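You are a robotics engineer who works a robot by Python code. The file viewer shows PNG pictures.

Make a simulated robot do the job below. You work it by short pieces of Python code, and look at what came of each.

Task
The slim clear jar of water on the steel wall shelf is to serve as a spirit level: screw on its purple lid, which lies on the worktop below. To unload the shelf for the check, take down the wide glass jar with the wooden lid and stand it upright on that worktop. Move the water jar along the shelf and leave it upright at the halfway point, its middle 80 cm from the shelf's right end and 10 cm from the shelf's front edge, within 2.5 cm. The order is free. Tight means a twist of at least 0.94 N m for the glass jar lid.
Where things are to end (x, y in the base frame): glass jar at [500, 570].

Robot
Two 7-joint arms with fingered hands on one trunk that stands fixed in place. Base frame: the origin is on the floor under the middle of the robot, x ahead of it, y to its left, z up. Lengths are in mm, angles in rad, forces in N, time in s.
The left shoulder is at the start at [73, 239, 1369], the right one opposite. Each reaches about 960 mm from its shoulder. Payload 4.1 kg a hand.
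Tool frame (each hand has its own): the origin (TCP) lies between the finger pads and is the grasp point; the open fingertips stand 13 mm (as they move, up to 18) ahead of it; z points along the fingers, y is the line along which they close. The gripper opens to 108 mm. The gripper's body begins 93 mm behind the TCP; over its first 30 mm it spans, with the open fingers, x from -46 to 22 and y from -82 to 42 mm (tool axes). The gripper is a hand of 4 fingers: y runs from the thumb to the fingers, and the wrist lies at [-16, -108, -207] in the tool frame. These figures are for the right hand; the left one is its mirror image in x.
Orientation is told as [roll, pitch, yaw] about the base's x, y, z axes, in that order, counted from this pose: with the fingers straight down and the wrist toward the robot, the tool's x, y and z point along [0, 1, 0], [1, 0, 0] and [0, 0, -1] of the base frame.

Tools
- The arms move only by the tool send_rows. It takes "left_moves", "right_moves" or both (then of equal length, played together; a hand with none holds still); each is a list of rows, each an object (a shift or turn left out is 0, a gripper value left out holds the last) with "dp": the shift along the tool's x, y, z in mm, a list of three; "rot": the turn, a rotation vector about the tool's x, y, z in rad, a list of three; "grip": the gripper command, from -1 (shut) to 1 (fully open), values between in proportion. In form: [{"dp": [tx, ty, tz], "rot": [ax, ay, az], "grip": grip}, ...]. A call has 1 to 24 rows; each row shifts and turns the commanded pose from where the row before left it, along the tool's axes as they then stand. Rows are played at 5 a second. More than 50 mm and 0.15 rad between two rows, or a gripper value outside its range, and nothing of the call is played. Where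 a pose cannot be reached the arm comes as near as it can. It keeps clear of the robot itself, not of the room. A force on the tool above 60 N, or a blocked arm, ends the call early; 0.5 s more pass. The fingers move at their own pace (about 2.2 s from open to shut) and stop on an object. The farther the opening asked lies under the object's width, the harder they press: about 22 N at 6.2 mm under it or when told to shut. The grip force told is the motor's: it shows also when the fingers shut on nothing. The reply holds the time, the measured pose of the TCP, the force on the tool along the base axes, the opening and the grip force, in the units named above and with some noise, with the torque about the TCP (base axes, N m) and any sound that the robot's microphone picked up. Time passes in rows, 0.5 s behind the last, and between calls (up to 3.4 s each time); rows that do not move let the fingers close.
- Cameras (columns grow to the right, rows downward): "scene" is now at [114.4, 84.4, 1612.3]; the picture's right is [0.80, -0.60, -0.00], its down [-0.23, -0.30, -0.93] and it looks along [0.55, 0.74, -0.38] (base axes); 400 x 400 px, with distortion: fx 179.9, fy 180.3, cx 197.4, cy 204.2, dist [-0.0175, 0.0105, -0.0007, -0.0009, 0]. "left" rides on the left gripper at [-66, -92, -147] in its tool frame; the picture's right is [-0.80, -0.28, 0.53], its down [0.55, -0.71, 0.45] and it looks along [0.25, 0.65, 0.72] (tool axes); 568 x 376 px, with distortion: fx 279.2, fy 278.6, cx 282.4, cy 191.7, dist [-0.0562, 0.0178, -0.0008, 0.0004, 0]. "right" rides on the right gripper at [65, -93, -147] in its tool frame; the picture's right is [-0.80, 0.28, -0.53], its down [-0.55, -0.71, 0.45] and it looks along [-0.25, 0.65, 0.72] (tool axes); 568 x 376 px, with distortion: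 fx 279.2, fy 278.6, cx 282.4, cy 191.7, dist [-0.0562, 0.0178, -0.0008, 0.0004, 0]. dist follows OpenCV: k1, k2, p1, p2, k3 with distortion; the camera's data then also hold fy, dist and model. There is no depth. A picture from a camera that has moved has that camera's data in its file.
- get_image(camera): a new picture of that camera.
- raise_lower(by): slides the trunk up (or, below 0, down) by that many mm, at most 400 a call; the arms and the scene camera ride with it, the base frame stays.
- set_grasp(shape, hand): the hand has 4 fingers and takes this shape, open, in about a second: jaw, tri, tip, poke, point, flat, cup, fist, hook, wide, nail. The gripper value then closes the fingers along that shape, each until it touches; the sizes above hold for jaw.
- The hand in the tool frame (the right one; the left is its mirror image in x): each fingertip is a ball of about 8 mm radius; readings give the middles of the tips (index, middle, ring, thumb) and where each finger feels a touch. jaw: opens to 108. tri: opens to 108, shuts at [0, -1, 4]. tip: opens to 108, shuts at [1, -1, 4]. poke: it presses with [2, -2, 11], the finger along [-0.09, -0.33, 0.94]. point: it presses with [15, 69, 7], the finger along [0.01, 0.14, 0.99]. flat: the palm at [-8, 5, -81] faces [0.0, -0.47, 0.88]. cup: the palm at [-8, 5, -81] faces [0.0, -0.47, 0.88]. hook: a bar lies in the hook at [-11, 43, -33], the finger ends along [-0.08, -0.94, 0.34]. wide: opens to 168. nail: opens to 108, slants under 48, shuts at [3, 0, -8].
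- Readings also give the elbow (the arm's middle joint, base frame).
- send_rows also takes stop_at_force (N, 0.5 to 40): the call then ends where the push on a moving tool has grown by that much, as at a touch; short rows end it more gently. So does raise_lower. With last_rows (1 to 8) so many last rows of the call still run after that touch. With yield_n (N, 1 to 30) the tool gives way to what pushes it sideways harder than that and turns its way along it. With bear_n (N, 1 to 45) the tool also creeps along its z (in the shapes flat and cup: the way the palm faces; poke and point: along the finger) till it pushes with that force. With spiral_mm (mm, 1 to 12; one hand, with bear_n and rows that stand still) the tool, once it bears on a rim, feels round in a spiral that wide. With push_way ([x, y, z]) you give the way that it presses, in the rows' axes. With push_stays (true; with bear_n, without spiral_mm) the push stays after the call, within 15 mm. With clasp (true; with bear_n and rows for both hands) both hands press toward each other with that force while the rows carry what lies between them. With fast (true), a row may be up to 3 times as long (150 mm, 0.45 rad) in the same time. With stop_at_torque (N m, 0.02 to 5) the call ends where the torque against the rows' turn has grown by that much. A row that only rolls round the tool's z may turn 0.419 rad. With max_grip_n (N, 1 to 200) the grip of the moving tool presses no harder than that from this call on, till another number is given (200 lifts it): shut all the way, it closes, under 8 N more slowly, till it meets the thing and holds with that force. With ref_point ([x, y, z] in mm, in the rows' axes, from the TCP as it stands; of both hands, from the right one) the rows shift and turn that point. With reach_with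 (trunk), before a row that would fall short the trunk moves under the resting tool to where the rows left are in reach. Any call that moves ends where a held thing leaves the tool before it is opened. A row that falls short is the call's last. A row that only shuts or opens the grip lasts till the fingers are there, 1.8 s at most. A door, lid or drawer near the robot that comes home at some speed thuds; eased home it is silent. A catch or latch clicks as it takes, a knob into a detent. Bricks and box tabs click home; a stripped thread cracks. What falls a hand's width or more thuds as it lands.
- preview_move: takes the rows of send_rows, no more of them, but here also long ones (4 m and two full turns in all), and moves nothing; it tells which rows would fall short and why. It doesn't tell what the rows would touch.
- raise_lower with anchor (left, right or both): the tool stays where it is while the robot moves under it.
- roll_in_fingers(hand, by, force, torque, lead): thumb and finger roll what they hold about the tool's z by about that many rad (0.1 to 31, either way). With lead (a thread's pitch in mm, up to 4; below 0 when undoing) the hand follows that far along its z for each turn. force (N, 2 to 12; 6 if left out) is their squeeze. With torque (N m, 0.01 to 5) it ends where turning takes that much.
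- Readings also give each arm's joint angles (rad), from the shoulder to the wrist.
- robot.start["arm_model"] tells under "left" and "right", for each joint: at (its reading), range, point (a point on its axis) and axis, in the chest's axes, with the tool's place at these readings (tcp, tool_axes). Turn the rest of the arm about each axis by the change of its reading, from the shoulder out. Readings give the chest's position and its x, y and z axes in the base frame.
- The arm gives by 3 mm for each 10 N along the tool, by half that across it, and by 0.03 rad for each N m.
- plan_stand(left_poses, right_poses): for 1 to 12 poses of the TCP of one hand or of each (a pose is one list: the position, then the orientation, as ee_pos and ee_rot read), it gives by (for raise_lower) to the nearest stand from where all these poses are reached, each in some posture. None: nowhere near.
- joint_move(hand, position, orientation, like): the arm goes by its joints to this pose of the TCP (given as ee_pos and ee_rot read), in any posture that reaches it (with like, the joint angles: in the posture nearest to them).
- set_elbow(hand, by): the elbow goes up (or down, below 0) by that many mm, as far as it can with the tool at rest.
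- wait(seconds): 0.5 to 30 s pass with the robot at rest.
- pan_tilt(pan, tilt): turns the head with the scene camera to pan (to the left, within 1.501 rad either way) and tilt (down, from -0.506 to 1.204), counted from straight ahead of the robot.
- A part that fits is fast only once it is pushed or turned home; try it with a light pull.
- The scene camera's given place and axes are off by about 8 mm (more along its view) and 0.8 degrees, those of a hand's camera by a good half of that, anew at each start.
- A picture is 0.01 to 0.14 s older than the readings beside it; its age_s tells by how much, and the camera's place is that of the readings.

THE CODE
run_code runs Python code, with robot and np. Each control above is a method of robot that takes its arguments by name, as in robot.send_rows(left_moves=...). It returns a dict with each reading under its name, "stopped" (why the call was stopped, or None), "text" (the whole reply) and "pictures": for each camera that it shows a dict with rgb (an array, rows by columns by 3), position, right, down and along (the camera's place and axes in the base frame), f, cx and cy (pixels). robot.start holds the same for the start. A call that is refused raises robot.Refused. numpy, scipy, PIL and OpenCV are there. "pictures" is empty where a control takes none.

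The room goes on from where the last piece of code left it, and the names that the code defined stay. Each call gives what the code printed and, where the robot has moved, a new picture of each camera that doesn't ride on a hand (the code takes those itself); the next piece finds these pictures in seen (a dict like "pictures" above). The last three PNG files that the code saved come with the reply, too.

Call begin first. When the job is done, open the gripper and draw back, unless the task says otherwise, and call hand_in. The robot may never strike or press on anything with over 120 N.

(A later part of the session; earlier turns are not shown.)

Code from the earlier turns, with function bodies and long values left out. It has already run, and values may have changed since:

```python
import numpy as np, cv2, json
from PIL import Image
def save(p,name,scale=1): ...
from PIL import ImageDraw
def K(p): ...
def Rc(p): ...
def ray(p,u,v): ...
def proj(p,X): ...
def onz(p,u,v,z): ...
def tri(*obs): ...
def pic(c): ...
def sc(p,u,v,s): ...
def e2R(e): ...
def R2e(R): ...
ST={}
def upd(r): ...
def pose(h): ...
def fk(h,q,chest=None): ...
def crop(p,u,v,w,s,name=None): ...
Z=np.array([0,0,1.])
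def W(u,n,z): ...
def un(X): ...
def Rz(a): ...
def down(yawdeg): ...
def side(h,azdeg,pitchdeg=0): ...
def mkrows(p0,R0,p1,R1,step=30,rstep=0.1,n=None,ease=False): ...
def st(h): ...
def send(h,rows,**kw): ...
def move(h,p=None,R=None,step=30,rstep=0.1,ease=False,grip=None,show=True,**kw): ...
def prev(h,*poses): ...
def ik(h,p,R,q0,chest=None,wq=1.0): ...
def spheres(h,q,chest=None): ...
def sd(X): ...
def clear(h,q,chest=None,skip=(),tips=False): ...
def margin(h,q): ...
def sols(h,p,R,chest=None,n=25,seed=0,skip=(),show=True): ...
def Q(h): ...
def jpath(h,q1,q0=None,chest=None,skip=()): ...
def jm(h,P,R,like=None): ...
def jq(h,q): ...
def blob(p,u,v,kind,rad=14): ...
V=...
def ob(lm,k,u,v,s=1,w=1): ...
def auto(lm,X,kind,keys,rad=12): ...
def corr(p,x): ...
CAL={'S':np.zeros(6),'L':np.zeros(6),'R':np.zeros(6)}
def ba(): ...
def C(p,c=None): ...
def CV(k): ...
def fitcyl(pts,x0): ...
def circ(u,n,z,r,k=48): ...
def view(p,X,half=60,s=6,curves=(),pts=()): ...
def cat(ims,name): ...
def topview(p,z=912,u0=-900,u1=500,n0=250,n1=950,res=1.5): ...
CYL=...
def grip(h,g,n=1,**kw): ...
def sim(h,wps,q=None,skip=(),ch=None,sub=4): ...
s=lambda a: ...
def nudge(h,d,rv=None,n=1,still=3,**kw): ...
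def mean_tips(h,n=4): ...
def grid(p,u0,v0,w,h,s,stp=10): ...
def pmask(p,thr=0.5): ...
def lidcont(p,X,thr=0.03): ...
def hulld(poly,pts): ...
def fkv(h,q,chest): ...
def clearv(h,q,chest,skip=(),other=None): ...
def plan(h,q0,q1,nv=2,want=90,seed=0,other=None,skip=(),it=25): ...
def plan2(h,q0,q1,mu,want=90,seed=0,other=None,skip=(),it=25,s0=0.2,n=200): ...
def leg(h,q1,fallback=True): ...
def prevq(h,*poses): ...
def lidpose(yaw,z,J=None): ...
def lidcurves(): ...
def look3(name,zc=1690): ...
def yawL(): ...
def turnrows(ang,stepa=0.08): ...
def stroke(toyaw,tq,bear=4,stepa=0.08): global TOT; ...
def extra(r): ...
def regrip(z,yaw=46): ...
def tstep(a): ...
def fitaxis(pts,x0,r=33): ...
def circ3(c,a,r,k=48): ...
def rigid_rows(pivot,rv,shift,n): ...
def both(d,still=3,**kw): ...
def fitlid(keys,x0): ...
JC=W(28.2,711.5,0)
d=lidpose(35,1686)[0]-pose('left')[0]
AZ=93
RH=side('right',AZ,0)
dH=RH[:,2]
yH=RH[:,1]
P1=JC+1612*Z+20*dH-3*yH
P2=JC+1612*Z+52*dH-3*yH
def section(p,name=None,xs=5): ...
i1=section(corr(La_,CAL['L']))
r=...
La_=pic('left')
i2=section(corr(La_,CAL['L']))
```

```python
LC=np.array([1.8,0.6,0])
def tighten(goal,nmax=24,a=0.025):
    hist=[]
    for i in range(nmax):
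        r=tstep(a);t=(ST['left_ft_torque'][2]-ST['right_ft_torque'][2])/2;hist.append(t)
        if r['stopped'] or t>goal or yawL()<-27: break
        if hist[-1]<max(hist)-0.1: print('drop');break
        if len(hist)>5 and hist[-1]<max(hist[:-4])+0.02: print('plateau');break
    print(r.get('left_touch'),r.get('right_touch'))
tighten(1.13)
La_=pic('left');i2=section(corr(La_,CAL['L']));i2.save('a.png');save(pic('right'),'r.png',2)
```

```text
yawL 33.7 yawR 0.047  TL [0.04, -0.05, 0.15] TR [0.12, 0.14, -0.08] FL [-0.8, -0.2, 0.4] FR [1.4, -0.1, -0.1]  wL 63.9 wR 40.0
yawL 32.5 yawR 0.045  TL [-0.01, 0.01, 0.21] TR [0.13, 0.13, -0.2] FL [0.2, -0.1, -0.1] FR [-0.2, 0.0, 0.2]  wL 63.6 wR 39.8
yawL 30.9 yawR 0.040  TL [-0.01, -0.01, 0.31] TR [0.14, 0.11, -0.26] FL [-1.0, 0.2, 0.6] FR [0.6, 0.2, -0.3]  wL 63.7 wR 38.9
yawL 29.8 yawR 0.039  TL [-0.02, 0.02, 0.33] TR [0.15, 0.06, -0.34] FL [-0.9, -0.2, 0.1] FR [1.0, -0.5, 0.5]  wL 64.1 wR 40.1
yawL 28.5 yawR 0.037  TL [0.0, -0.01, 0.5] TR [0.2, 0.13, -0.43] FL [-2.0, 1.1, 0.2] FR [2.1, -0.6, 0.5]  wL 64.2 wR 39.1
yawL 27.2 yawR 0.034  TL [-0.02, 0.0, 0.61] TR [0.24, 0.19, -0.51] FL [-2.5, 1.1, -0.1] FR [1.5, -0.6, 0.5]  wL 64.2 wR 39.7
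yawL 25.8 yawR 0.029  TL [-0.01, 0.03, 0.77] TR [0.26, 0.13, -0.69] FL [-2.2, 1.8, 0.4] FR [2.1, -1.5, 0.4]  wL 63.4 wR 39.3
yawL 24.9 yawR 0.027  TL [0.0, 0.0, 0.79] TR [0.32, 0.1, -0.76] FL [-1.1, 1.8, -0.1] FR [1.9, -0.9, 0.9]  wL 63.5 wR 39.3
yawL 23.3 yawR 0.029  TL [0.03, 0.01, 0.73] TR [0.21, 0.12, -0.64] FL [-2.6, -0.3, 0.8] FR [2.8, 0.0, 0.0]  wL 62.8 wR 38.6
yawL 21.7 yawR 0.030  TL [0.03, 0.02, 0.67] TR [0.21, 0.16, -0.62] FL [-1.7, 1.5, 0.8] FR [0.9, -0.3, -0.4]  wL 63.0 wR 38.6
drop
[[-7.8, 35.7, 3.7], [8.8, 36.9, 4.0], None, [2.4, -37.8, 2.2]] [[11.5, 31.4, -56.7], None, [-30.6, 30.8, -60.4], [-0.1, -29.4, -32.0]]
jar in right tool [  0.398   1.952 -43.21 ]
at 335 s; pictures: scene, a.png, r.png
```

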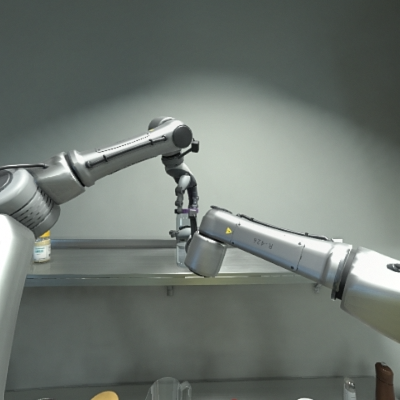

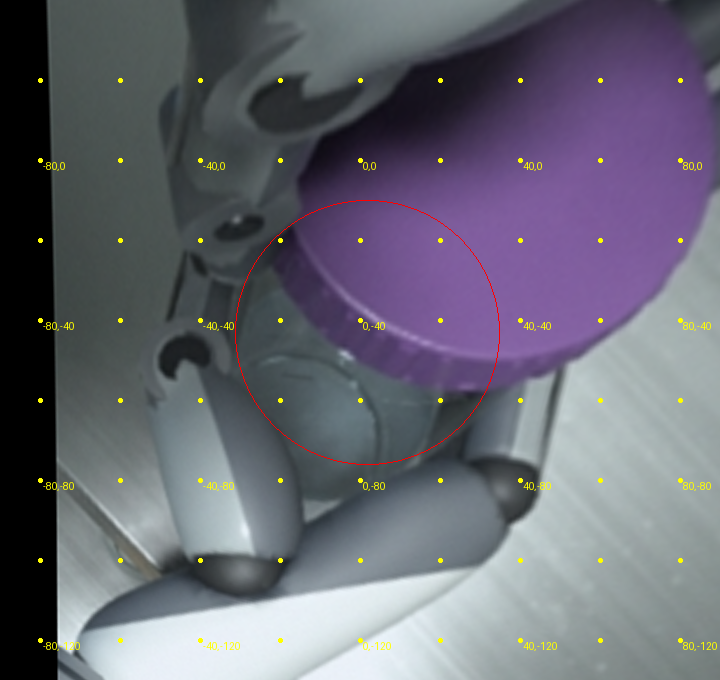

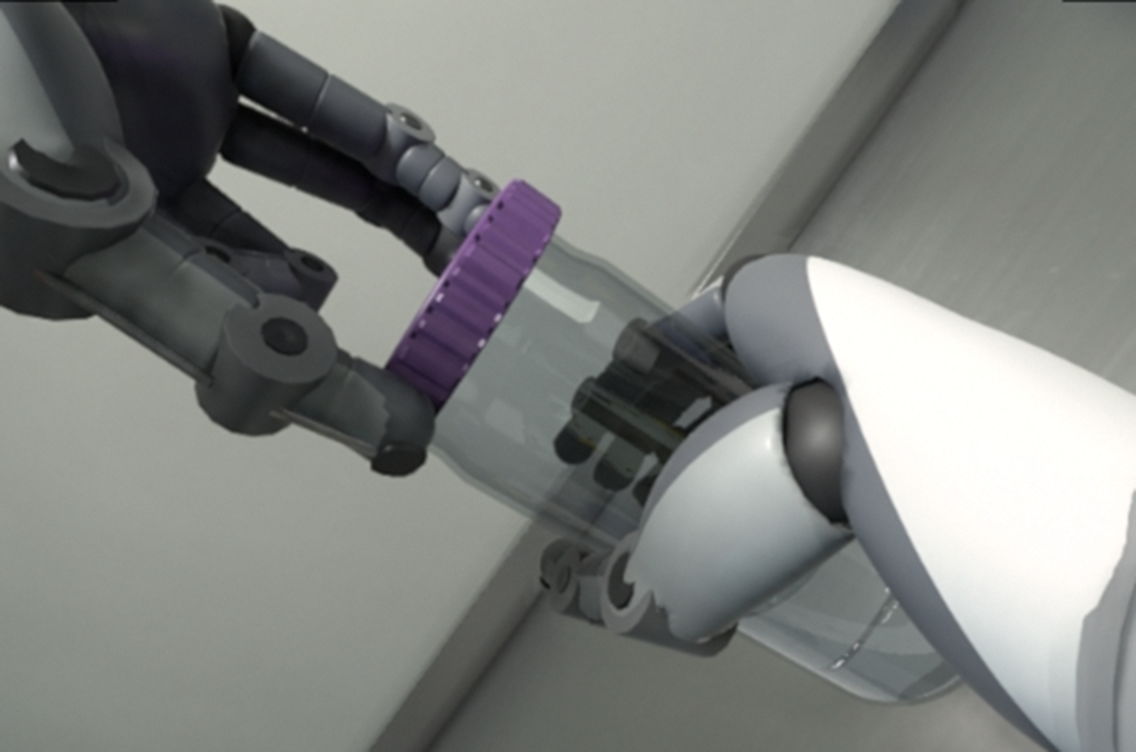

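```python
def unload():
    for i in range(10):
        t=ST['left_ft_torque'][2]
        if t<0.1: break
        send('left',turnrows(-min(0.05,t*0.13),0.02)+[{}]*2)
    print('unloaded',ST['left_ft_torque'],round(yawL(),1))
unload()
def press(goal,nmax=10):
    for i in range(nmax):
        r=nudge('left',[0,0,-1.3]);f=r['left_mean force'][2]
        print('FL',r['left_mean force'],'FR',r['right_mean force'],'z',ST['left_ee_pos'][2],r.get('left_touch'))
        if f>goal or ST['left_ee_pos'][2]<1680.5: break
Lp0=pic('left')
press(15)
Lp1=pic('left');st('left')
cat([Image.fromarray(p['rgb']).crop((230,170,370,330)).resize((700,800),Image.BICUBIC) for p in (Lp0,Lp1)],'a.png');save(pic('right'),'r.png',2)
```

```text
unloaded [0.03, -0.07, 0.01] 27.2
FL [-2.66, 0.0, 2.22] FR [2.69, -0.96, 0.34] z 1686.0 [[-9.4, 34.6, 4.1], [6.7, 35.9, 4.2], None, [4.4, -37.6, 2.0]]
FL [-2.16, -0.11, 4.55] FR [2.03, -0.61, -0.18] z 1685.8 [[-9.2, 35.0, 4.8], [8.1, 36.2, 4.0], None, [3.8, -38.9, 1.9]]
FL [-2.53, -0.83, 6.43] FR [2.65, -0.13, 0.4] z 1684.7 [[-8.7, 35.9, 3.7], [8.4, 35.3, 4.1], None, [4.7, -38.4, 2.4]]
FL [-1.54, -0.39, 8.66] FR [2.14, -0.61, 0.06] z 1684.5 [[-8.7, 34.9, 3.7], [8.2, 36.3, 3.9], None, [3.9, -38.8, 1.9]]
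FL [-0.98, -0.85, 11.3] FR [1.54, -0.11, -0.09] z 1685.2 [[-8.1, 33.9, 4.0], [7.9, 36.1, 2.9], None, [4.0, -38.6, 2.4]]
FL [-0.46, -0.67, 13.7] FR [1.56, -0.41, -0.1] z 1685.0 [[-8.5, 34.9, 4.8], [8.6, 36.1, 4.1], None, [4.5, -38.7, 3.0]]
FL [-0.58, 0.55, 16.19] FR [2.13, -0.53, 0.16] z 1684.3 [[-8.8, 35.5, 4.6], [8.1, 35.7, 4.0], None, [3.6, -39.6, 1.6]]
left t 348.6 unz [  29.6  708.7 1684.3] rot [0.002, -0.009, 0.472] F [-0.5, 0.8, 15.9] T [0.04, 0.08, 0.03] w 63.7 gf 22.5 q [-0.208, 2.374, 0.801, 1.468, 1.892, -1.569, 0.808] elb [-255.6  438.8 1702.7] chest z 1420.1
at 349 s; pictures: scene, a.png, r.png
```

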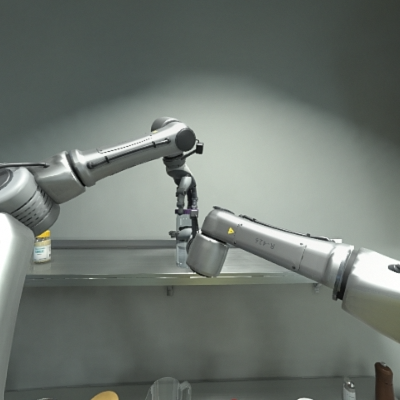

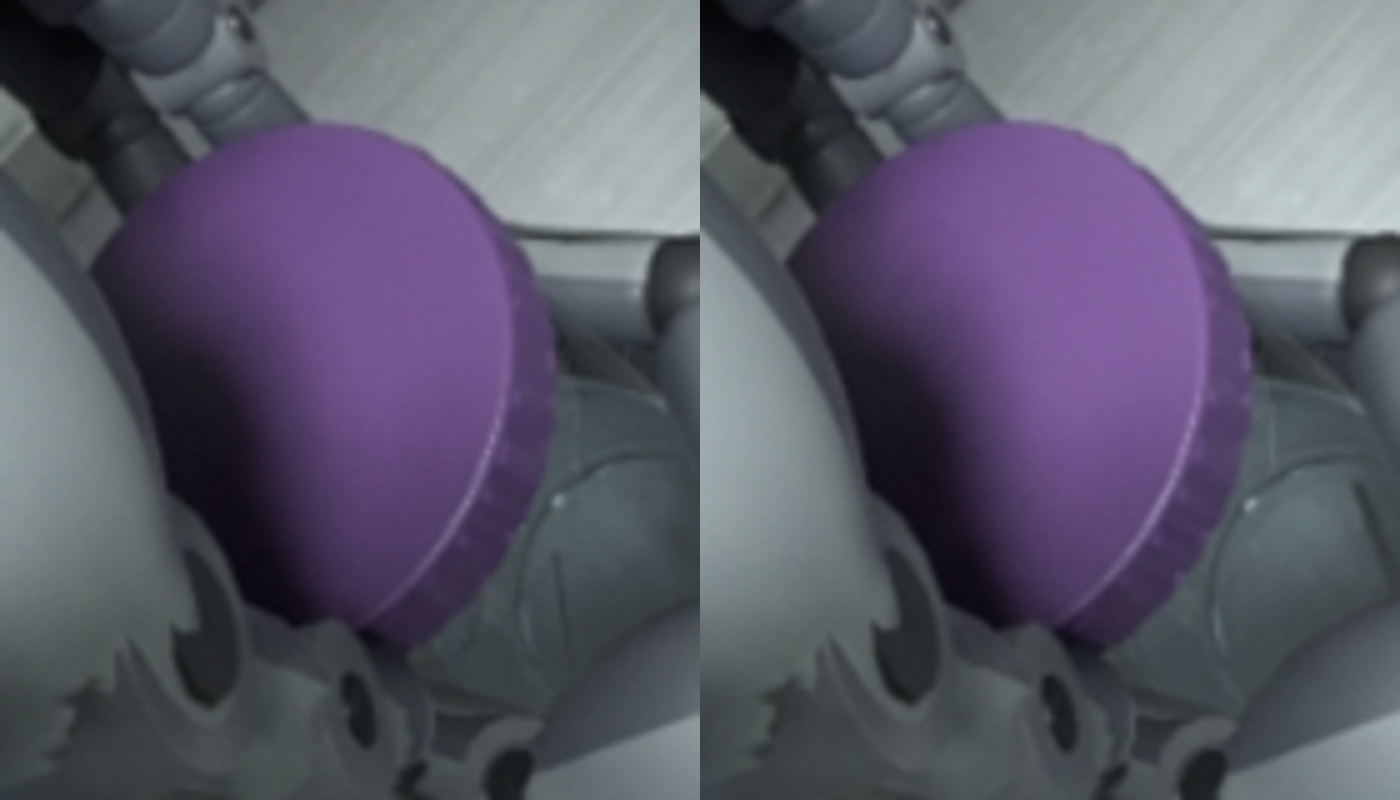

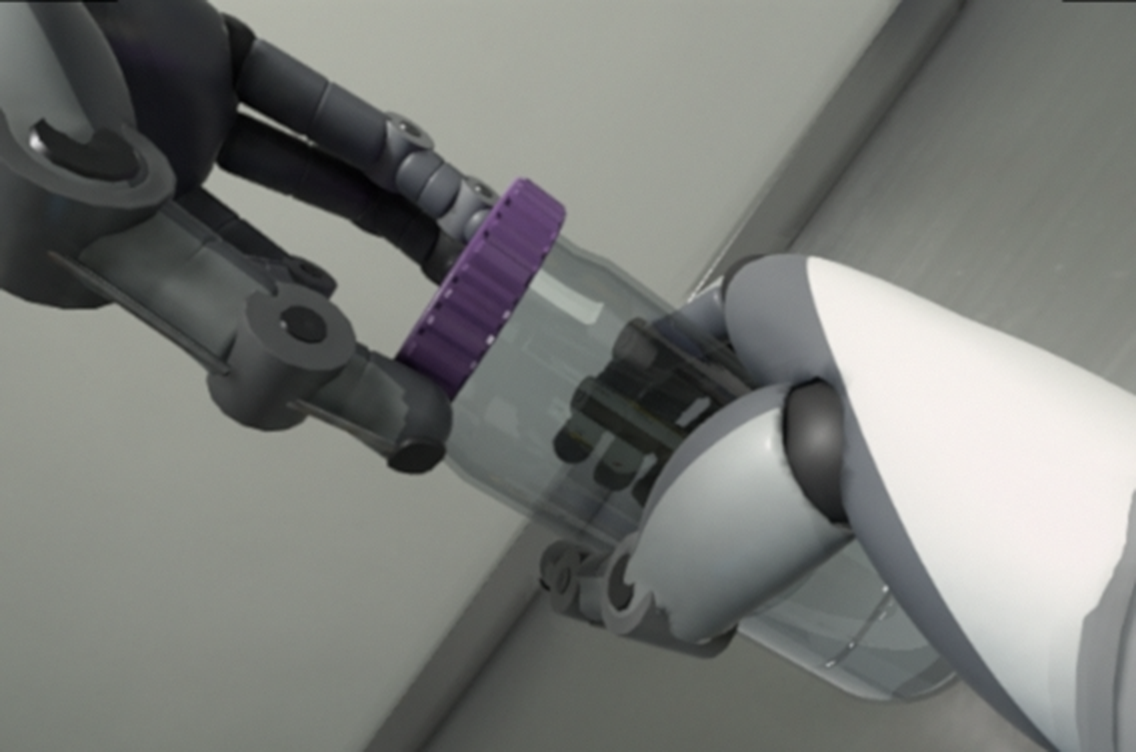

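```python
def tighten(goal,nmax=24,a=0.025,first=0):
    hist=[]
    for i in range(nmax):
        r=tstep(first if (i==0 and first) else a);t=ST['left_ft_torque'][2];hist.append(t)
        if r['stopped'] or t>goal or yawL()<-27 or ST['left_ee_pos'][2]<1681: break
        if hist[-1]<max(hist)-0.12: print('drop');break
        if len(hist)>5 and hist[-1]<max(hist[:-4])+0.02: print('plateau');break
    print(r.get('left_touch'),r.get('right_touch'),ST['left_ee_pos'])
tighten(1.14,first=0.09)
Lp2=pic('left')
cat([Image.fromarray(p['rgb']).crop((230,170,370,330)).resize((700,800),Image.BICUBIC) for p in (Lp1,Lp2)],'a.png');save(pic('right'),'r.png',2)
```

```text
yawL 22.7 yawR 0.041  TL [0.01, 0.04, 0.39] TR [0.31, 0.25, -0.18] FL [-3.4, -0.6, 15.1] FR [1.9, -1.2, 0.1]  wL 63.8 wR 37.8
yawL 21.5 yawR 0.038  TL [0.02, -0.01, 0.48] TR [0.34, 0.22, -0.38] FL [-2.7, -0.2, 14.3] FR [2.1, -0.7, -0.3]  wL 63.8 wR 38.0
yawL 20.5 yawR 0.036  TL [0.01, 0.03, 0.58] TR [0.37, 0.2, -0.41] FL [-2.4, 0.2, 15.2] FR [1.6, -0.6, -0.1]  wL 64.3 wR 38.1
yawL 18.7 yawR 0.032  TL [-0.01, -0.02, 0.66] TR [0.37, 0.15, -0.52] FL [-2.0, 0.1, 15.8] FR [1.4, -0.5, -0.7]  wL 63.8 wR 37.6
yawL 17.3 yawR 0.032  TL [0.01, -0.02, 0.68] TR [0.35, 0.14, -0.57] FL [-1.3, -0.2, 13.0] FR [1.6, -0.5, 0.3]  wL 63.8 wR 37.2
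yawL 16.0 yawR 0.030  TL [0.08, -0.08, 0.66] TR [0.33, 0.14, -0.58] FL [-3.2, 0.0, 13.9] FR [1.0, 1.3, -0.3]  wL 63.2 wR 37.1
yawL 15.0 yawR 0.032  TL [0.06, -0.01, 0.76] TR [0.29, 0.18, -0.59] FL [-2.4, 1.0, 13.7] FR [2.3, 0.2, -0.2]  wL 62.9 wR 37.1
yawL 13.6 yawR 0.032  TL [0.11, -0.01, 0.75] TR [0.26, 0.16, -0.61] FL [-1.7, 0.9, 15.8] FR [1.7, -1.4, -0.6]  wL 62.5 wR 37.1
yawL 12.1 yawR 0.032  TL [0.06, -0.05, 0.8] TR [0.23, 0.17, -0.64] FL [-2.5, 1.7, 13.3] FR [2.6, 0.3, 0.7]  wL 62.3 wR 37.1
yawL 10.7 yawR 0.032  TL [0.03, -0.05, 0.81] TR [0.24, 0.16, -0.63] FL [-1.8, 1.0, 12.5] FR [2.3, -0.2, 0.5]  wL 62.3 wR 37.1
yawL 9.2 yawR 0.029  TL [0.09, -0.06, 0.87] TR [0.22, 0.15, -0.67] FL [-2.5, 0.0, 14.0] FR [2.9, 0.3, 0.3]  wL 62.3 wR 36.3
yawL 7.8 yawR 0.026  TL [0.09, -0.04, 0.86] TR [0.24, 0.12, -0.78] FL [-0.3, -1.5, 13.6] FR [2.0, 1.3, -0.1]  wL 62.2 wR 36.3
yawL 6.3 yawR 0.024  TL [0.04, -0.09, 0.95] TR [0.28, 0.2, -0.82] FL [-2.0, -0.3, 13.0] FR [2.2, 0.7, -0.8]  wL 62.2 wR 36.8
yawL 5.0 yawR 0.024  TL [0.04, -0.03, 0.97] TR [0.25, 0.18, -0.84] FL [-1.5, -0.9, 12.2] FR [2.0, 1.6, 0.4]  wL 62.2 wR 37.1
yawL 3.8 yawR 0.023  TL [0.04, -0.06, 0.98] TR [0.25, 0.19, -0.84] FL [-2.9, -1.2, 12.4] FR [2.5, 1.3, -0.5]  wL 61.7 wR 36.6
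yawL 2.5 yawR 0.023  TL [0.04, -0.03, 1.04] TR [0.29, 0.16, -0.87] FL [-3.6, 1.0, 13.2] FR [2.5, 0.1, 0.0]  wL 61.3 wR 36.2
yawL 0.8 yawR 0.023  TL [0.0, -0.08, 1.04] TR [0.26, 0.17, -0.89] FL [-2.4, -0.7, 12.4] FR [3.2, 0.5, 0.8]  wL 60.8 wR 36.9
yawL -0.6 yawR 0.023  TL [0.02, -0.08, 1.09] TR [0.24, 0.18, -0.91] FL [-2.2, 0.7, 12.4] FR [2.5, -1.0, -0.5]  wL 60.7 wR 36.9
yawL -1.7 yawR 0.023  TL [0.03, -0.15, 1.06] TR [0.26, 0.16, -0.84] FL [-3.6, 1.7, 13.0] FR [3.2, -0.7, 1.0]  wL 60.7 wR 36.4
yawL -3.7 yawR 0.024  TL [0.03, -0.13, 1.01] TR [0.21, 0.19, -0.87] FL [-3.4, 0.9, 13.1] FR [3.6, -1.4, -0.8]  wL 60.7 wR 36.8
plateau
[[-9.4, 35.5, 4.1], [8.1, 36.0, 2.8], None, [3.9, -36.2, 1.7]] [[12.5, 32.5, -54.3], None, [-29.5, 33.8, -54.2], [0.1, -30.6, -36.8]] [522.2, 482.4, 1682.6]
at 375 s; pictures: scene, a.png, r.png
```

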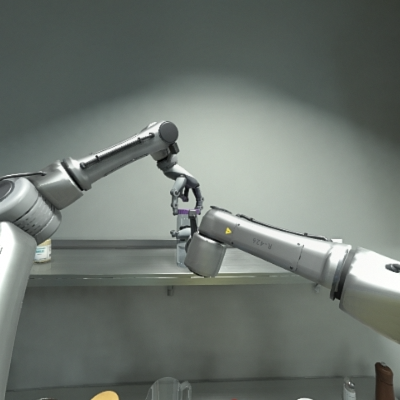

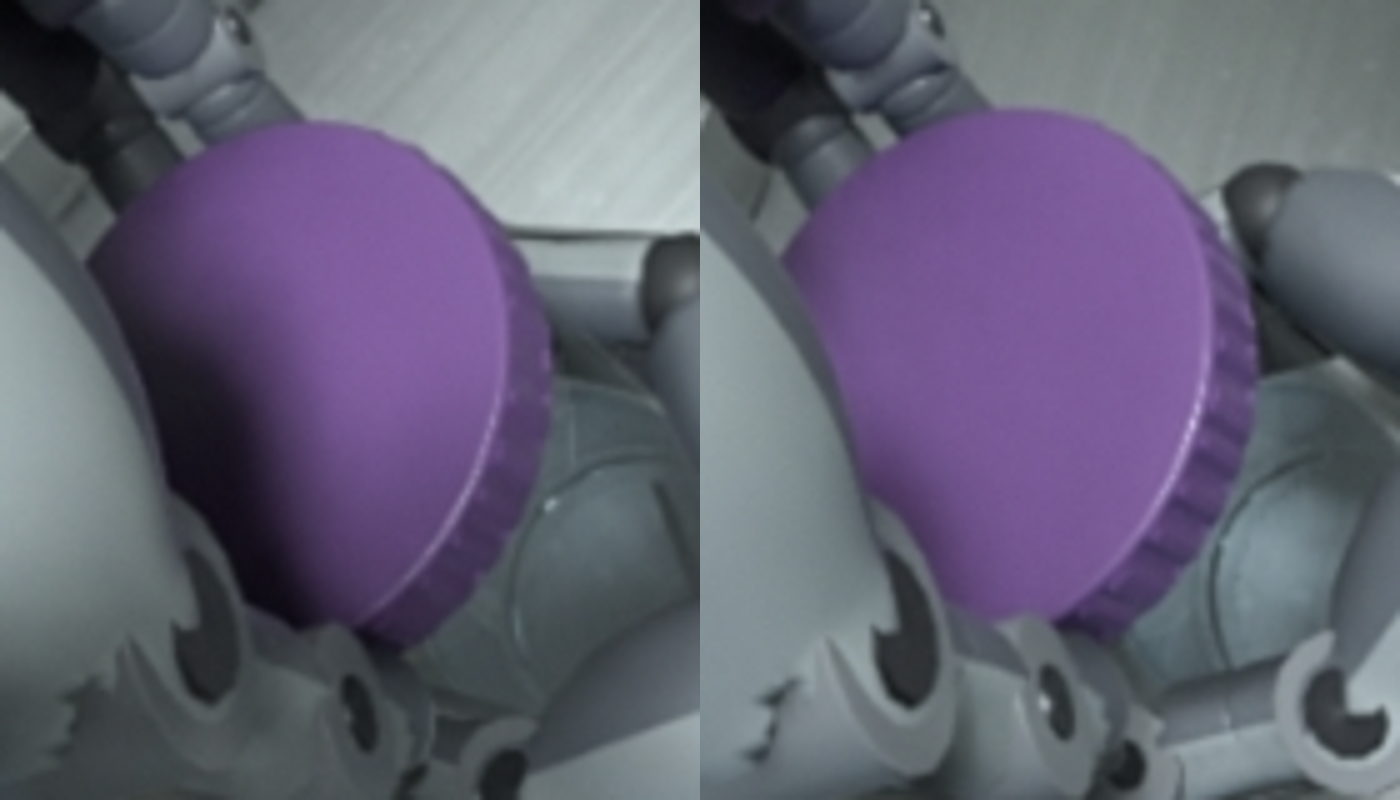

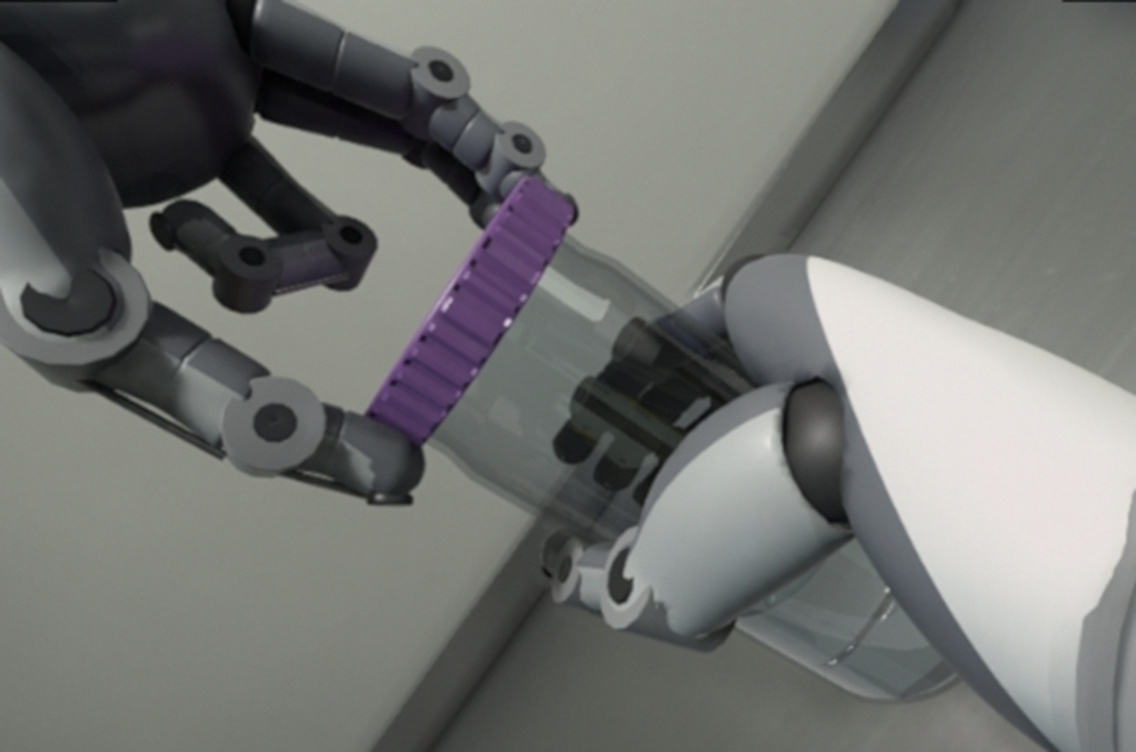

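```python
T=[]
for i in range(4):
    upd(robot.wait(seconds=0.5));T.append(ST['left_ft_torque'][2])
print('held twist',T)
unload()
for i in range(6):
    r=nudge('left',[0,0,1.8],still=2)
    if ST['left_wrist_force'][2]<2: break
st('left')
send('left',[{'grip':0.3},{'grip':0.5},{'grip':0.74}])
T=[]
for i in range(4):
    upd(robot.wait(seconds=0.5));T.append(ST['left_ft_torque'][2])
print('free bias',T)
Ra_=pic('right');Sa_=pic('scene');La_=pic('left');V.update(RA=Ra_,SA=Sa_,LA=La_)
j=fitlid(['RA','LA','SA'],[29,711,1682]);JC=W(j[0],j[1],0)
move('left',*lidpose(32,1686.5),rstep=0.1)
upd(robot.wait(seconds=0.5));d=lidpose(32,1686.5)[0]-pose('left')[0]
if np.linalg.norm(d)>0.9: nudge('left',d,still=2)
r=send('left',[{'grip':0.5},{'grip':0.4},{'grip':0.3},{'grip':-1},{},{}]);st('left');print(ST['left_touch'])
press(7)
Lp1=pic('left')
tighten(1.17,first=0.12,nmax=18)
Lp2=pic('left')
cat([Image.fromarray(p['rgb']).crop((230,170,370,330)).resize((700,800),Image.BICUBIC) for p in (Lp1,Lp2)],'a.png');save(pic('right'),'r.png',2)
```

```text
held twist [1.0, 0.99, 1.05, 0.98]
unloaded [-0.03, 0.0, 0.05] 3.2
left t 386.1 unz [  28.5  710.3 1681.8] rot [0.005, -0.005, 0.053] F [-2.0, -0.3, -0.9] T [0.02, -0.04, 0.04] w 62.2 gf 22.2 q [-0.25, 2.321, 0.881, 1.379, 2.047, -1.508, 0.374] elb [-264.5  451.  1687.3] chest z 1420.5
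free bias [0.0, -0.02, -0.02, 0.0]
[  26.345  710.769 1681.148] 0.7730992386404094
left t 391.9 unz [  27.4  710.3 1687.4] rot [-0.004, 0.003, 0.557] F [0.1, -0.1, 0.5] T [0.05, 0.0, 0.01] w 93.5 gf 0.2 q [-0.202, 2.4, 0.778, 1.454, 1.89, -1.595, 0.876] elb [-249.3  433.1 1712.2] chest z 1422.1
left t 395.7 unz [  28.4  708.5 1684.9] rot [-0.003, 0.006, 0.554] F [-2.5, -0.5, 0.0] T [0.02, 0.04, -0.07] w 65.0 gf 21.7 q [-0.202, 2.398, 0.778, 1.464, 1.89, -1.593, 0.881] elb [-249.3  433.6 1712.4] chest z 1422.1
[[-7.9, 37.2, 4.2], [8.7, 36.9, 4.6], None, [3.4, -37.3, 3.8]]
FL [-1.91, -0.78, 1.07] FR [1.69, 0.56, 3.31] z 1684.6 [[-8.6, 36.9, 4.0], [9.5, 36.4, 4.1], None, [2.7, -36.6, 3.1]]
FL [-0.99, -0.25, 4.79] FR [1.8, 0.51, 3.27] z 1684.4 [[-7.5, 36.7, 4.4], [9.3, 37.2, 4.0], None, [3.4, -36.4, 3.2]]
FL [-1.05, -1.63, 6.69] FR [1.9, 1.84, 3.02] z 1684.4 [[-8.5, 37.1, 3.8], [8.0, 37.1, 4.1], None, [3.0, -36.8, 3.1]]
FL [-2.24, -1.64, 6.94] FR [1.71, 1.37, 2.57] z 1684.3 [[-8.3, 36.9, 4.1], [8.3, 37.2, 3.9], None, [3.2, -35.8, 2.6]]
FL [-1.8, -0.75, 9.11] FR [2.04, 1.41, 2.32] z 1684.1 [[-8.3, 36.8, 4.4], [7.9, 37.2, 3.8], None, [3.0, -37.6, 2.5]]
yawL 26.3 yawR 0.037  TL [0.01, 0.05, 0.56] TR [0.03, 0.13, -0.43] FL [-2.1, -0.9, 8.8] FR [0.5, -0.3, 0.5]  wL 64.1 wR 36.8
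yawL 24.7 yawR 0.031  TL [0.01, 0.03, 0.69] TR [0.08, 0.11, -0.61] FL [-1.0, -0.5, 9.7] FR [1.3, 0.6, 0.3]  wL 63.5 wR 37.3
yawL 23.7 yawR 0.027  TL [0.07, -0.03, 0.75] TR [0.11, 0.11, -0.69] FL [-2.1, 0.1, 8.1] FR [2.5, 0.3, -0.2]  wL 63.0 wR 36.4
yawL 22.3 yawR 0.025  TL [0.04, 0.01, 0.93] TR [0.14, 0.13, -0.82] FL [-2.7, -0.9, 10.7] FR [2.1, 1.3, 0.0]  wL 63.0 wR 37.3
yawL 21.2 yawR 0.025  TL [0.03, 0.0, 0.96] TR [0.17, 0.13, -0.82] FL [-3.4, 0.0, 8.4] FR [2.1, 0.2, -0.1]  wL 62.9 wR 37.3
yawL 19.7 yawR 0.028  TL [0.05, 0.06, 0.96] TR [0.15, 0.08, -0.69] FL [-3.7, -0.2, 9.4] FR [2.1, 0.7, 0.3]  wL 62.9 wR 36.6
yawL 17.9 yawR 0.032  TL [0.04, -0.02, 0.74] TR [0.12, 0.17, -0.58] FL [-2.3, -0.8, 8.8] FR [2.8, 1.4, 0.7]  wL 62.8 wR 36.8
drop
[[-7.1, 37.0, 4.2], [7.3, 37.4, 4.2], None, [2.5, -36.8, 1.7]] [[11.6, 32.0, -58.3], None, [-30.8, 32.2, -59.5], [0.1, -28.9, -34.6]] [520.4, 480.4, 1683.7]
at 412 s; pictures: scene, a.png, r.png
```

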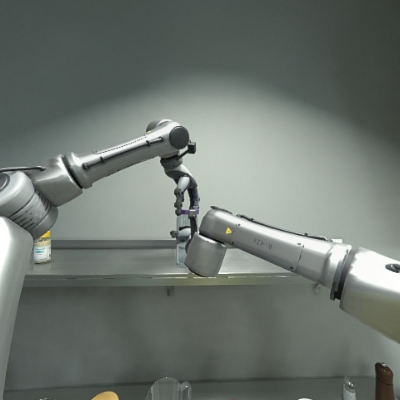

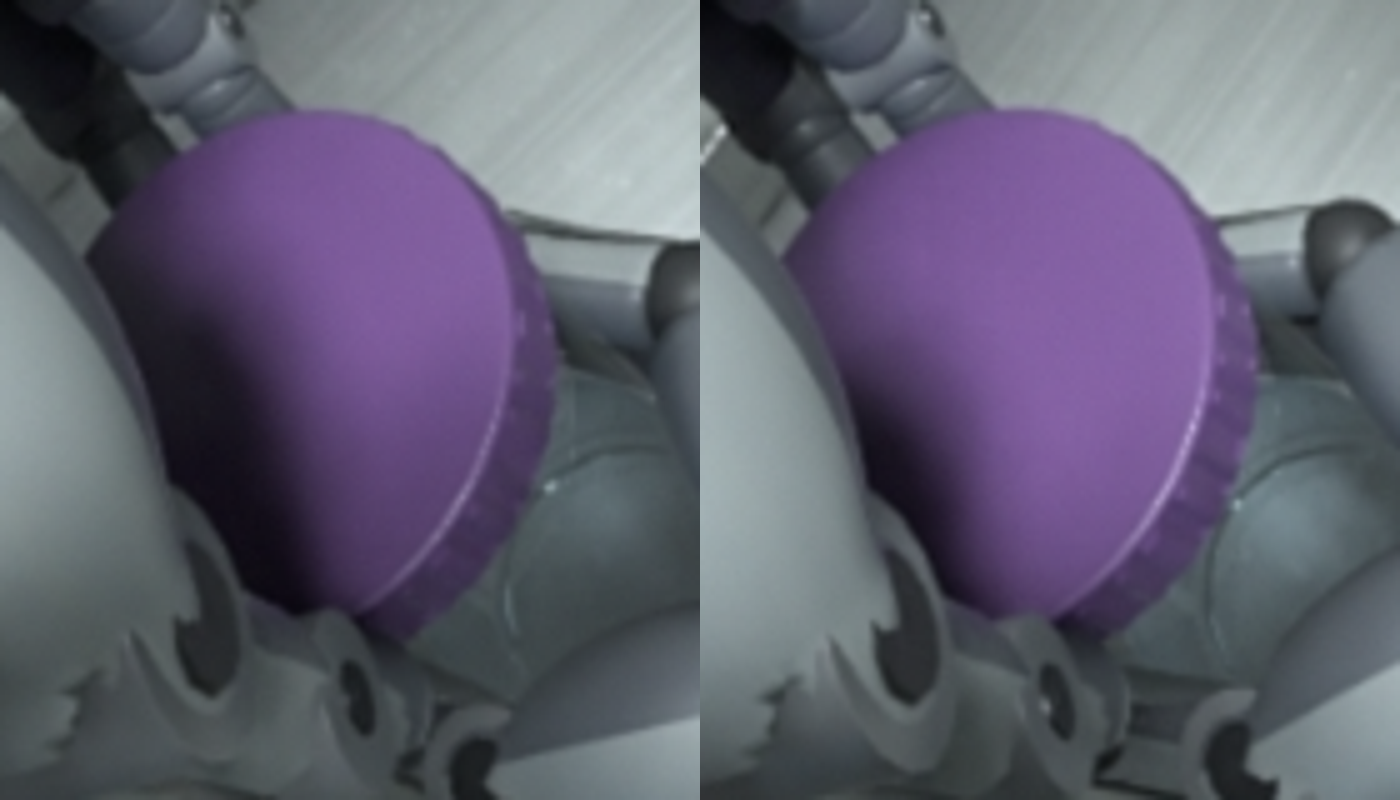

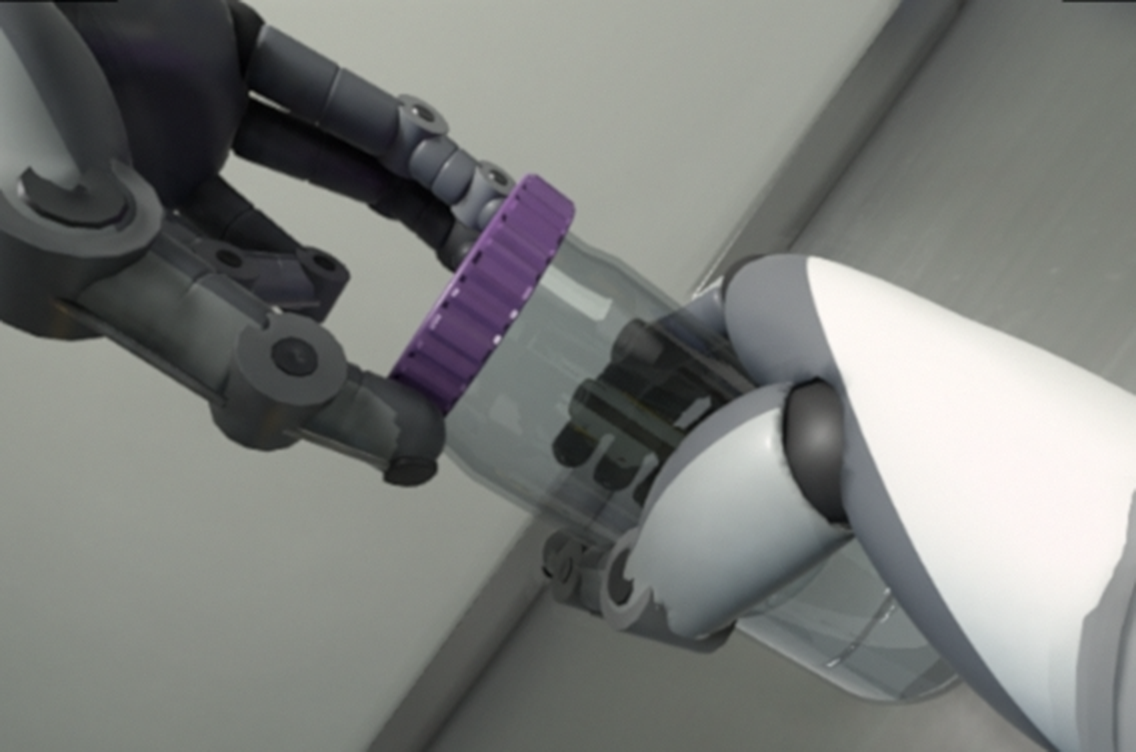

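```python
press(13,nmax=3)
hist=[]
for i in range(26):
    r=tstep(0.025);t=ST['left_ft_torque'][2];hist.append(t)
    if r['stopped'] or t>1.17 or yawL()<-22 or ST['left_ee_pos'][2]<1681: break
    if max(hist)>1.04 and t<max(hist)-0.12: break
print(max(hist),r.get('left_touch'),r.get('right_touch'),ST['left_ee_pos'])
save(pic('right'),'r.png',2)
```

```text
FL [-3.19, -0.05, 12.66] FR [2.99, 0.94, 0.33] z 1683.4 [[-9.2, 37.0, 3.6], [8.1, 37.0, 3.6], None, [2.7, -37.0, 2.7]]
FL [-1.63, 1.83, 15.31] FR [2.68, 0.25, 0.53] z 1682.9 [[-7.8, 37.2, 3.6], [7.7, 37.2, 4.7], None, [2.8, -36.6, 1.7]]
yawL 16.0 yawR 0.034  TL [0.04, 0.0, 0.72] TR [0.08, 0.12, -0.53] FL [-1.2, -0.2, 14.3] FR [1.5, 1.1, -0.4]  wL 62.5 wR 36.3
yawL 14.6 yawR 0.034  TL [0.05, -0.02, 0.62] TR [0.11, 0.12, -0.46] FL [-1.6, -0.1, 12.0] FR [1.4, -0.5, -0.2]  wL 62.5 wR 36.3
yawL 13.4 yawR 0.034  TL [-0.02, 0.0, 0.62] TR [0.04, 0.1, -0.5] FL [-2.0, -0.3, 13.3] FR [1.4, 1.4, 0.7]  wL 62.5 wR 35.9
yawL 11.9 yawR 0.037  TL [0.01, 0.05, 0.6] TR [0.08, 0.11, -0.48] FL [-2.9, -1.1, 13.2] FR [1.1, 1.2, 0.2]  wL 62.5 wR 36.0
yawL 10.4 yawR 0.033  TL [0.02, -0.02, 0.62] TR [0.06, 0.08, -0.54] FL [-2.5, -0.3, 13.4] FR [0.9, 0.9, 0.9]  wL 62.7 wR 36.0
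yawL 9.1 yawR 0.033  TL [0.05, 0.08, 0.7] TR [0.08, 0.09, -0.59] FL [-1.2, -0.9, 13.8] FR [1.5, 0.3, -0.1]  wL 62.7 wR 35.1
yawL 7.4 yawR 0.033  TL [0.05, 0.06, 0.69] TR [0.1, 0.1, -0.53] FL [-3.4, -2.1, 13.3] FR [1.7, 2.1, 0.1]  wL 62.7 wR 35.5
yawL 6.2 yawR 0.033  TL [0.01, 0.08, 0.66] TR [0.06, 0.08, -0.57] FL [-2.0, -1.1, 13.5] FR [1.6, 1.3, 1.3]  wL 62.7 wR 35.5
yawL 4.7 yawR 0.031  TL [0.02, 0.03, 0.73] TR [0.03, 0.05, -0.6] FL [-1.7, -0.4, 13.7] FR [0.6, 0.6, -0.4]  wL 62.7 wR 35.1
yawL 3.7 yawR 0.030  TL [0.0, 0.04, 0.83] TR [0.1, 0.1, -0.68] FL [-1.8, 0.5, 12.3] FR [1.3, 0.3, -0.3]  wL 62.7 wR 35.1
yawL 1.9 yawR 0.028  TL [0.05, -0.05, 0.91] TR [0.1, 0.09, -0.74] FL [-1.7, -0.6, 13.2] FR [1.2, 1.8, -0.3]  wL 62.5 wR 34.9
yawL 1.0 yawR 0.025  TL [0.02, -0.07, 0.93] TR [0.11, 0.1, -0.83] FL [-0.8, -1.2, 13.1] FR [0.4, 1.5, 0.0]  wL 62.5 wR 35.0
yawL -0.5 yawR 0.025  TL [0.03, -0.04, 0.99] TR [0.09, 0.07, -0.86] FL [-2.5, 1.2, 13.5] FR [0.1, 1.3, 0.4]  wL 62.5 wR 35.0
yawL -2.2 yawR 0.024  TL [0.02, -0.09, 1.01] TR [0.12, 0.08, -0.85] FL [-1.1, 0.8, 11.6] FR [1.1, 1.0, 0.8]  wL 62.2 wR 35.0
yawL -3.3 yawR 0.025  TL [0.03, -0.09, 1.05] TR [0.1, 0.03, -0.85] FL [-1.1, -1.0, 12.3] FR [1.2, 1.7, 0.0]  wL 62.2 wR 35.0
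yawL -4.8 yawR 0.025  TL [0.02, -0.08, 0.98] TR [0.04, 0.13, -0.77] FL [-1.5, -0.3, 12.2] FR [1.8, 0.6, -0.8]  wL 62.2 wR 35.0
yawL -6.5 yawR 0.026  TL [0.01, -0.12, 0.89] TR [0.04, 0.09, -0.7] FL [-0.8, 0.2, 11.9] FR [1.0, 0.2, 0.4]  wL 62.6 wR 35.0
1.05 [[-9.1, 37.2, 4.6], [8.6, 36.5, 2.4], None, [2.9, -36.2, 1.8]] [[11.7, 31.8, -56.8], None, [-29.9, 33.4, -57.4], [-0.3, -30.0, -36.8]] [520.6, 480.6, 1682.3]
at 437 s; pictures: scene, r.png
```

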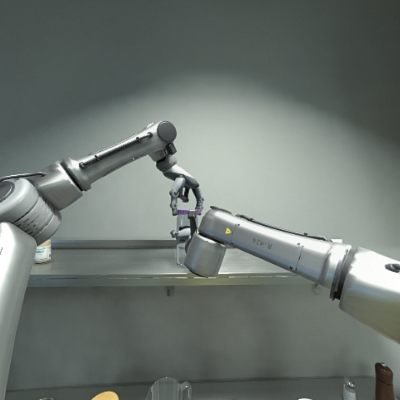

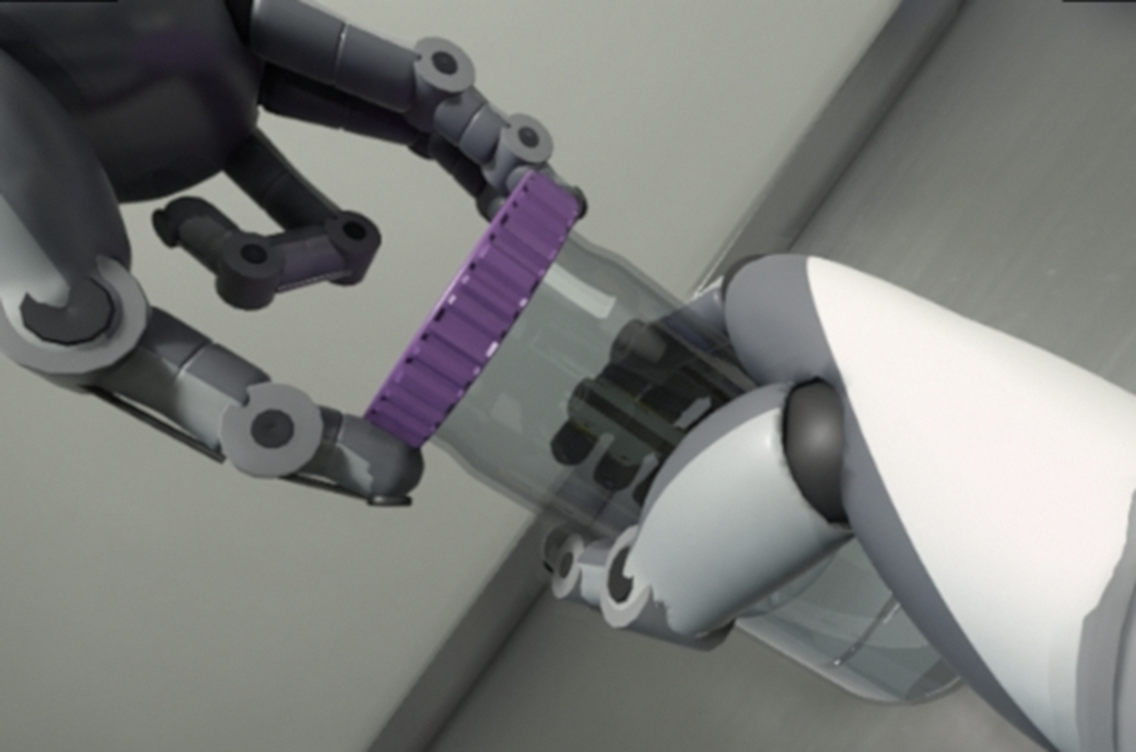

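```python
def release_left():
    unload()
    for i in range(7):
        if ST['left_wrist_force'][2]<2: break
        r=nudge('left',[0,0,1.8],still=2)
    send('left',[{'grip':0.3},{'grip':0.5},{'grip':0.74}])
def take_lid(yaw,z=1686.5):
    global JC
    V.update(RA=pic('right'),SA=pic('scene'),LA=pic('left'))
    j=fitlid(['RA','LA','SA'],[un(JC)[0],un(JC)[1],1682]);JC=W(j[0]+0.8,j[1],0)
    move('left',*lidpose(yaw,z),rstep=0.1,show=False)
    upd(robot.wait(seconds=0.5));d=lidpose(yaw,z)[0]-pose('left')[0]
    if np.linalg.norm(d)>1.3: nudge('left',d*0.7,still=2)
    r=send('left',[{'grip':0.5},{'grip':0.4},{'grip':0.3},{'grip':-1},{},{}]);st('left');print(ST['left_touch'])
release_left();take_lid(48)
press(8)
for i in range(5):
    r=nudge('right',1.5*dH);print('FL',r['left_mean force'],'FR',r['right_mean force'],r.get('right_touch'),un(pose('right')[0]),ST['right_ft_torque'])
    if -np.dot(r['right_mean force'],dH)>5.5: break
save(pic('right'),'r.png',2);view(corr(pic('scene'),CAL['S']),JC+1600*Z,45,10,[circ(*un(JC)[:2],1514,33)]).save('s.png')
```

```text
unloaded [0.02, -0.13, 0.04] -1.0
[  29.165  708.082 1681.743] 0.5171021636732424
left t 452.6 unz [  31.7  707.6 1685.3] rot [-0.002, -0.002, 0.833] F [-2.0, -1.5, -0.5] T [0.05, -0.06, 0.04] w 67.1 gf 21.8 q [-0.199, 2.48, 0.709, 1.468, 1.866, -1.655, 1.138] elb [-228.2  422.1 1726.6] chest z 1421.8
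[[-9.4, 36.9, 5.1], [7.9, 39.5, 4.4], None, [3.4, -36.1, 3.1]]
FL [-2.57, -2.07, 1.96] FR [2.4, 1.68, 3.53] z 1685.1 [[-9.2, 37.8, 4.3], [8.6, 39.0, 3.4], None, [4.0, -36.4, 3.2]]
FL [-2.2, -1.97, 6.05] FR [2.24, 1.68, 3.55] z 1685.4 [[-9.3, 37.1, 4.6], [8.5, 39.0, 4.3], None, [4.3, -35.5, 3.1]]
FL [-2.26, -1.76, 8.42] FR [2.39, 1.9, 3.07] z 1685.2 [[-8.5, 37.5, 5.1], [8.2, 39.2, 3.8], None, [3.4, -36.1, 3.5]]
FL [-1.76, -0.16, 7.93] FR [1.63, -1.05, 2.92] [[12.2, 31.9, -56.2], None, [-29.2, 32.5, -56.3], [0.0, -31.0, -38.9]] [  -6.6  739.  1613.2] [-0.13, 0.15, 0.1]
FL [-1.33, 0.87, 8.13] FR [0.92, -3.02, 2.2] [[11.4, 32.4, -55.8], None, [-30.1, 32.1, -55.6], [-0.6, -31.8, -37.8]] [  -7.4  739.4 1613.4] [-0.11, 0.12, 0.02]
FL [-1.4, 2.67, 8.23] FR [0.87, -5.1, 2.42] [[12.1, 32.6, -55.9], None, [-31.0, 32.8, -56.7], [0.1, -31.2, -38.6]] [  -7.3  740.6 1612.9] [-0.06, 0.06, 0.04]
FL [-1.42, 3.59, 8.03] FR [1.19, -6.54, 1.88] [[12.2, 31.4, -55.7], None, [-29.8, 32.9, -56.3], [0.4, -30.8, -38.9]] [  -7.5  741.  1612.9] [-0.05, 0.1, 0.05]
at 462 s; pictures: scene, r.png, s.png
```

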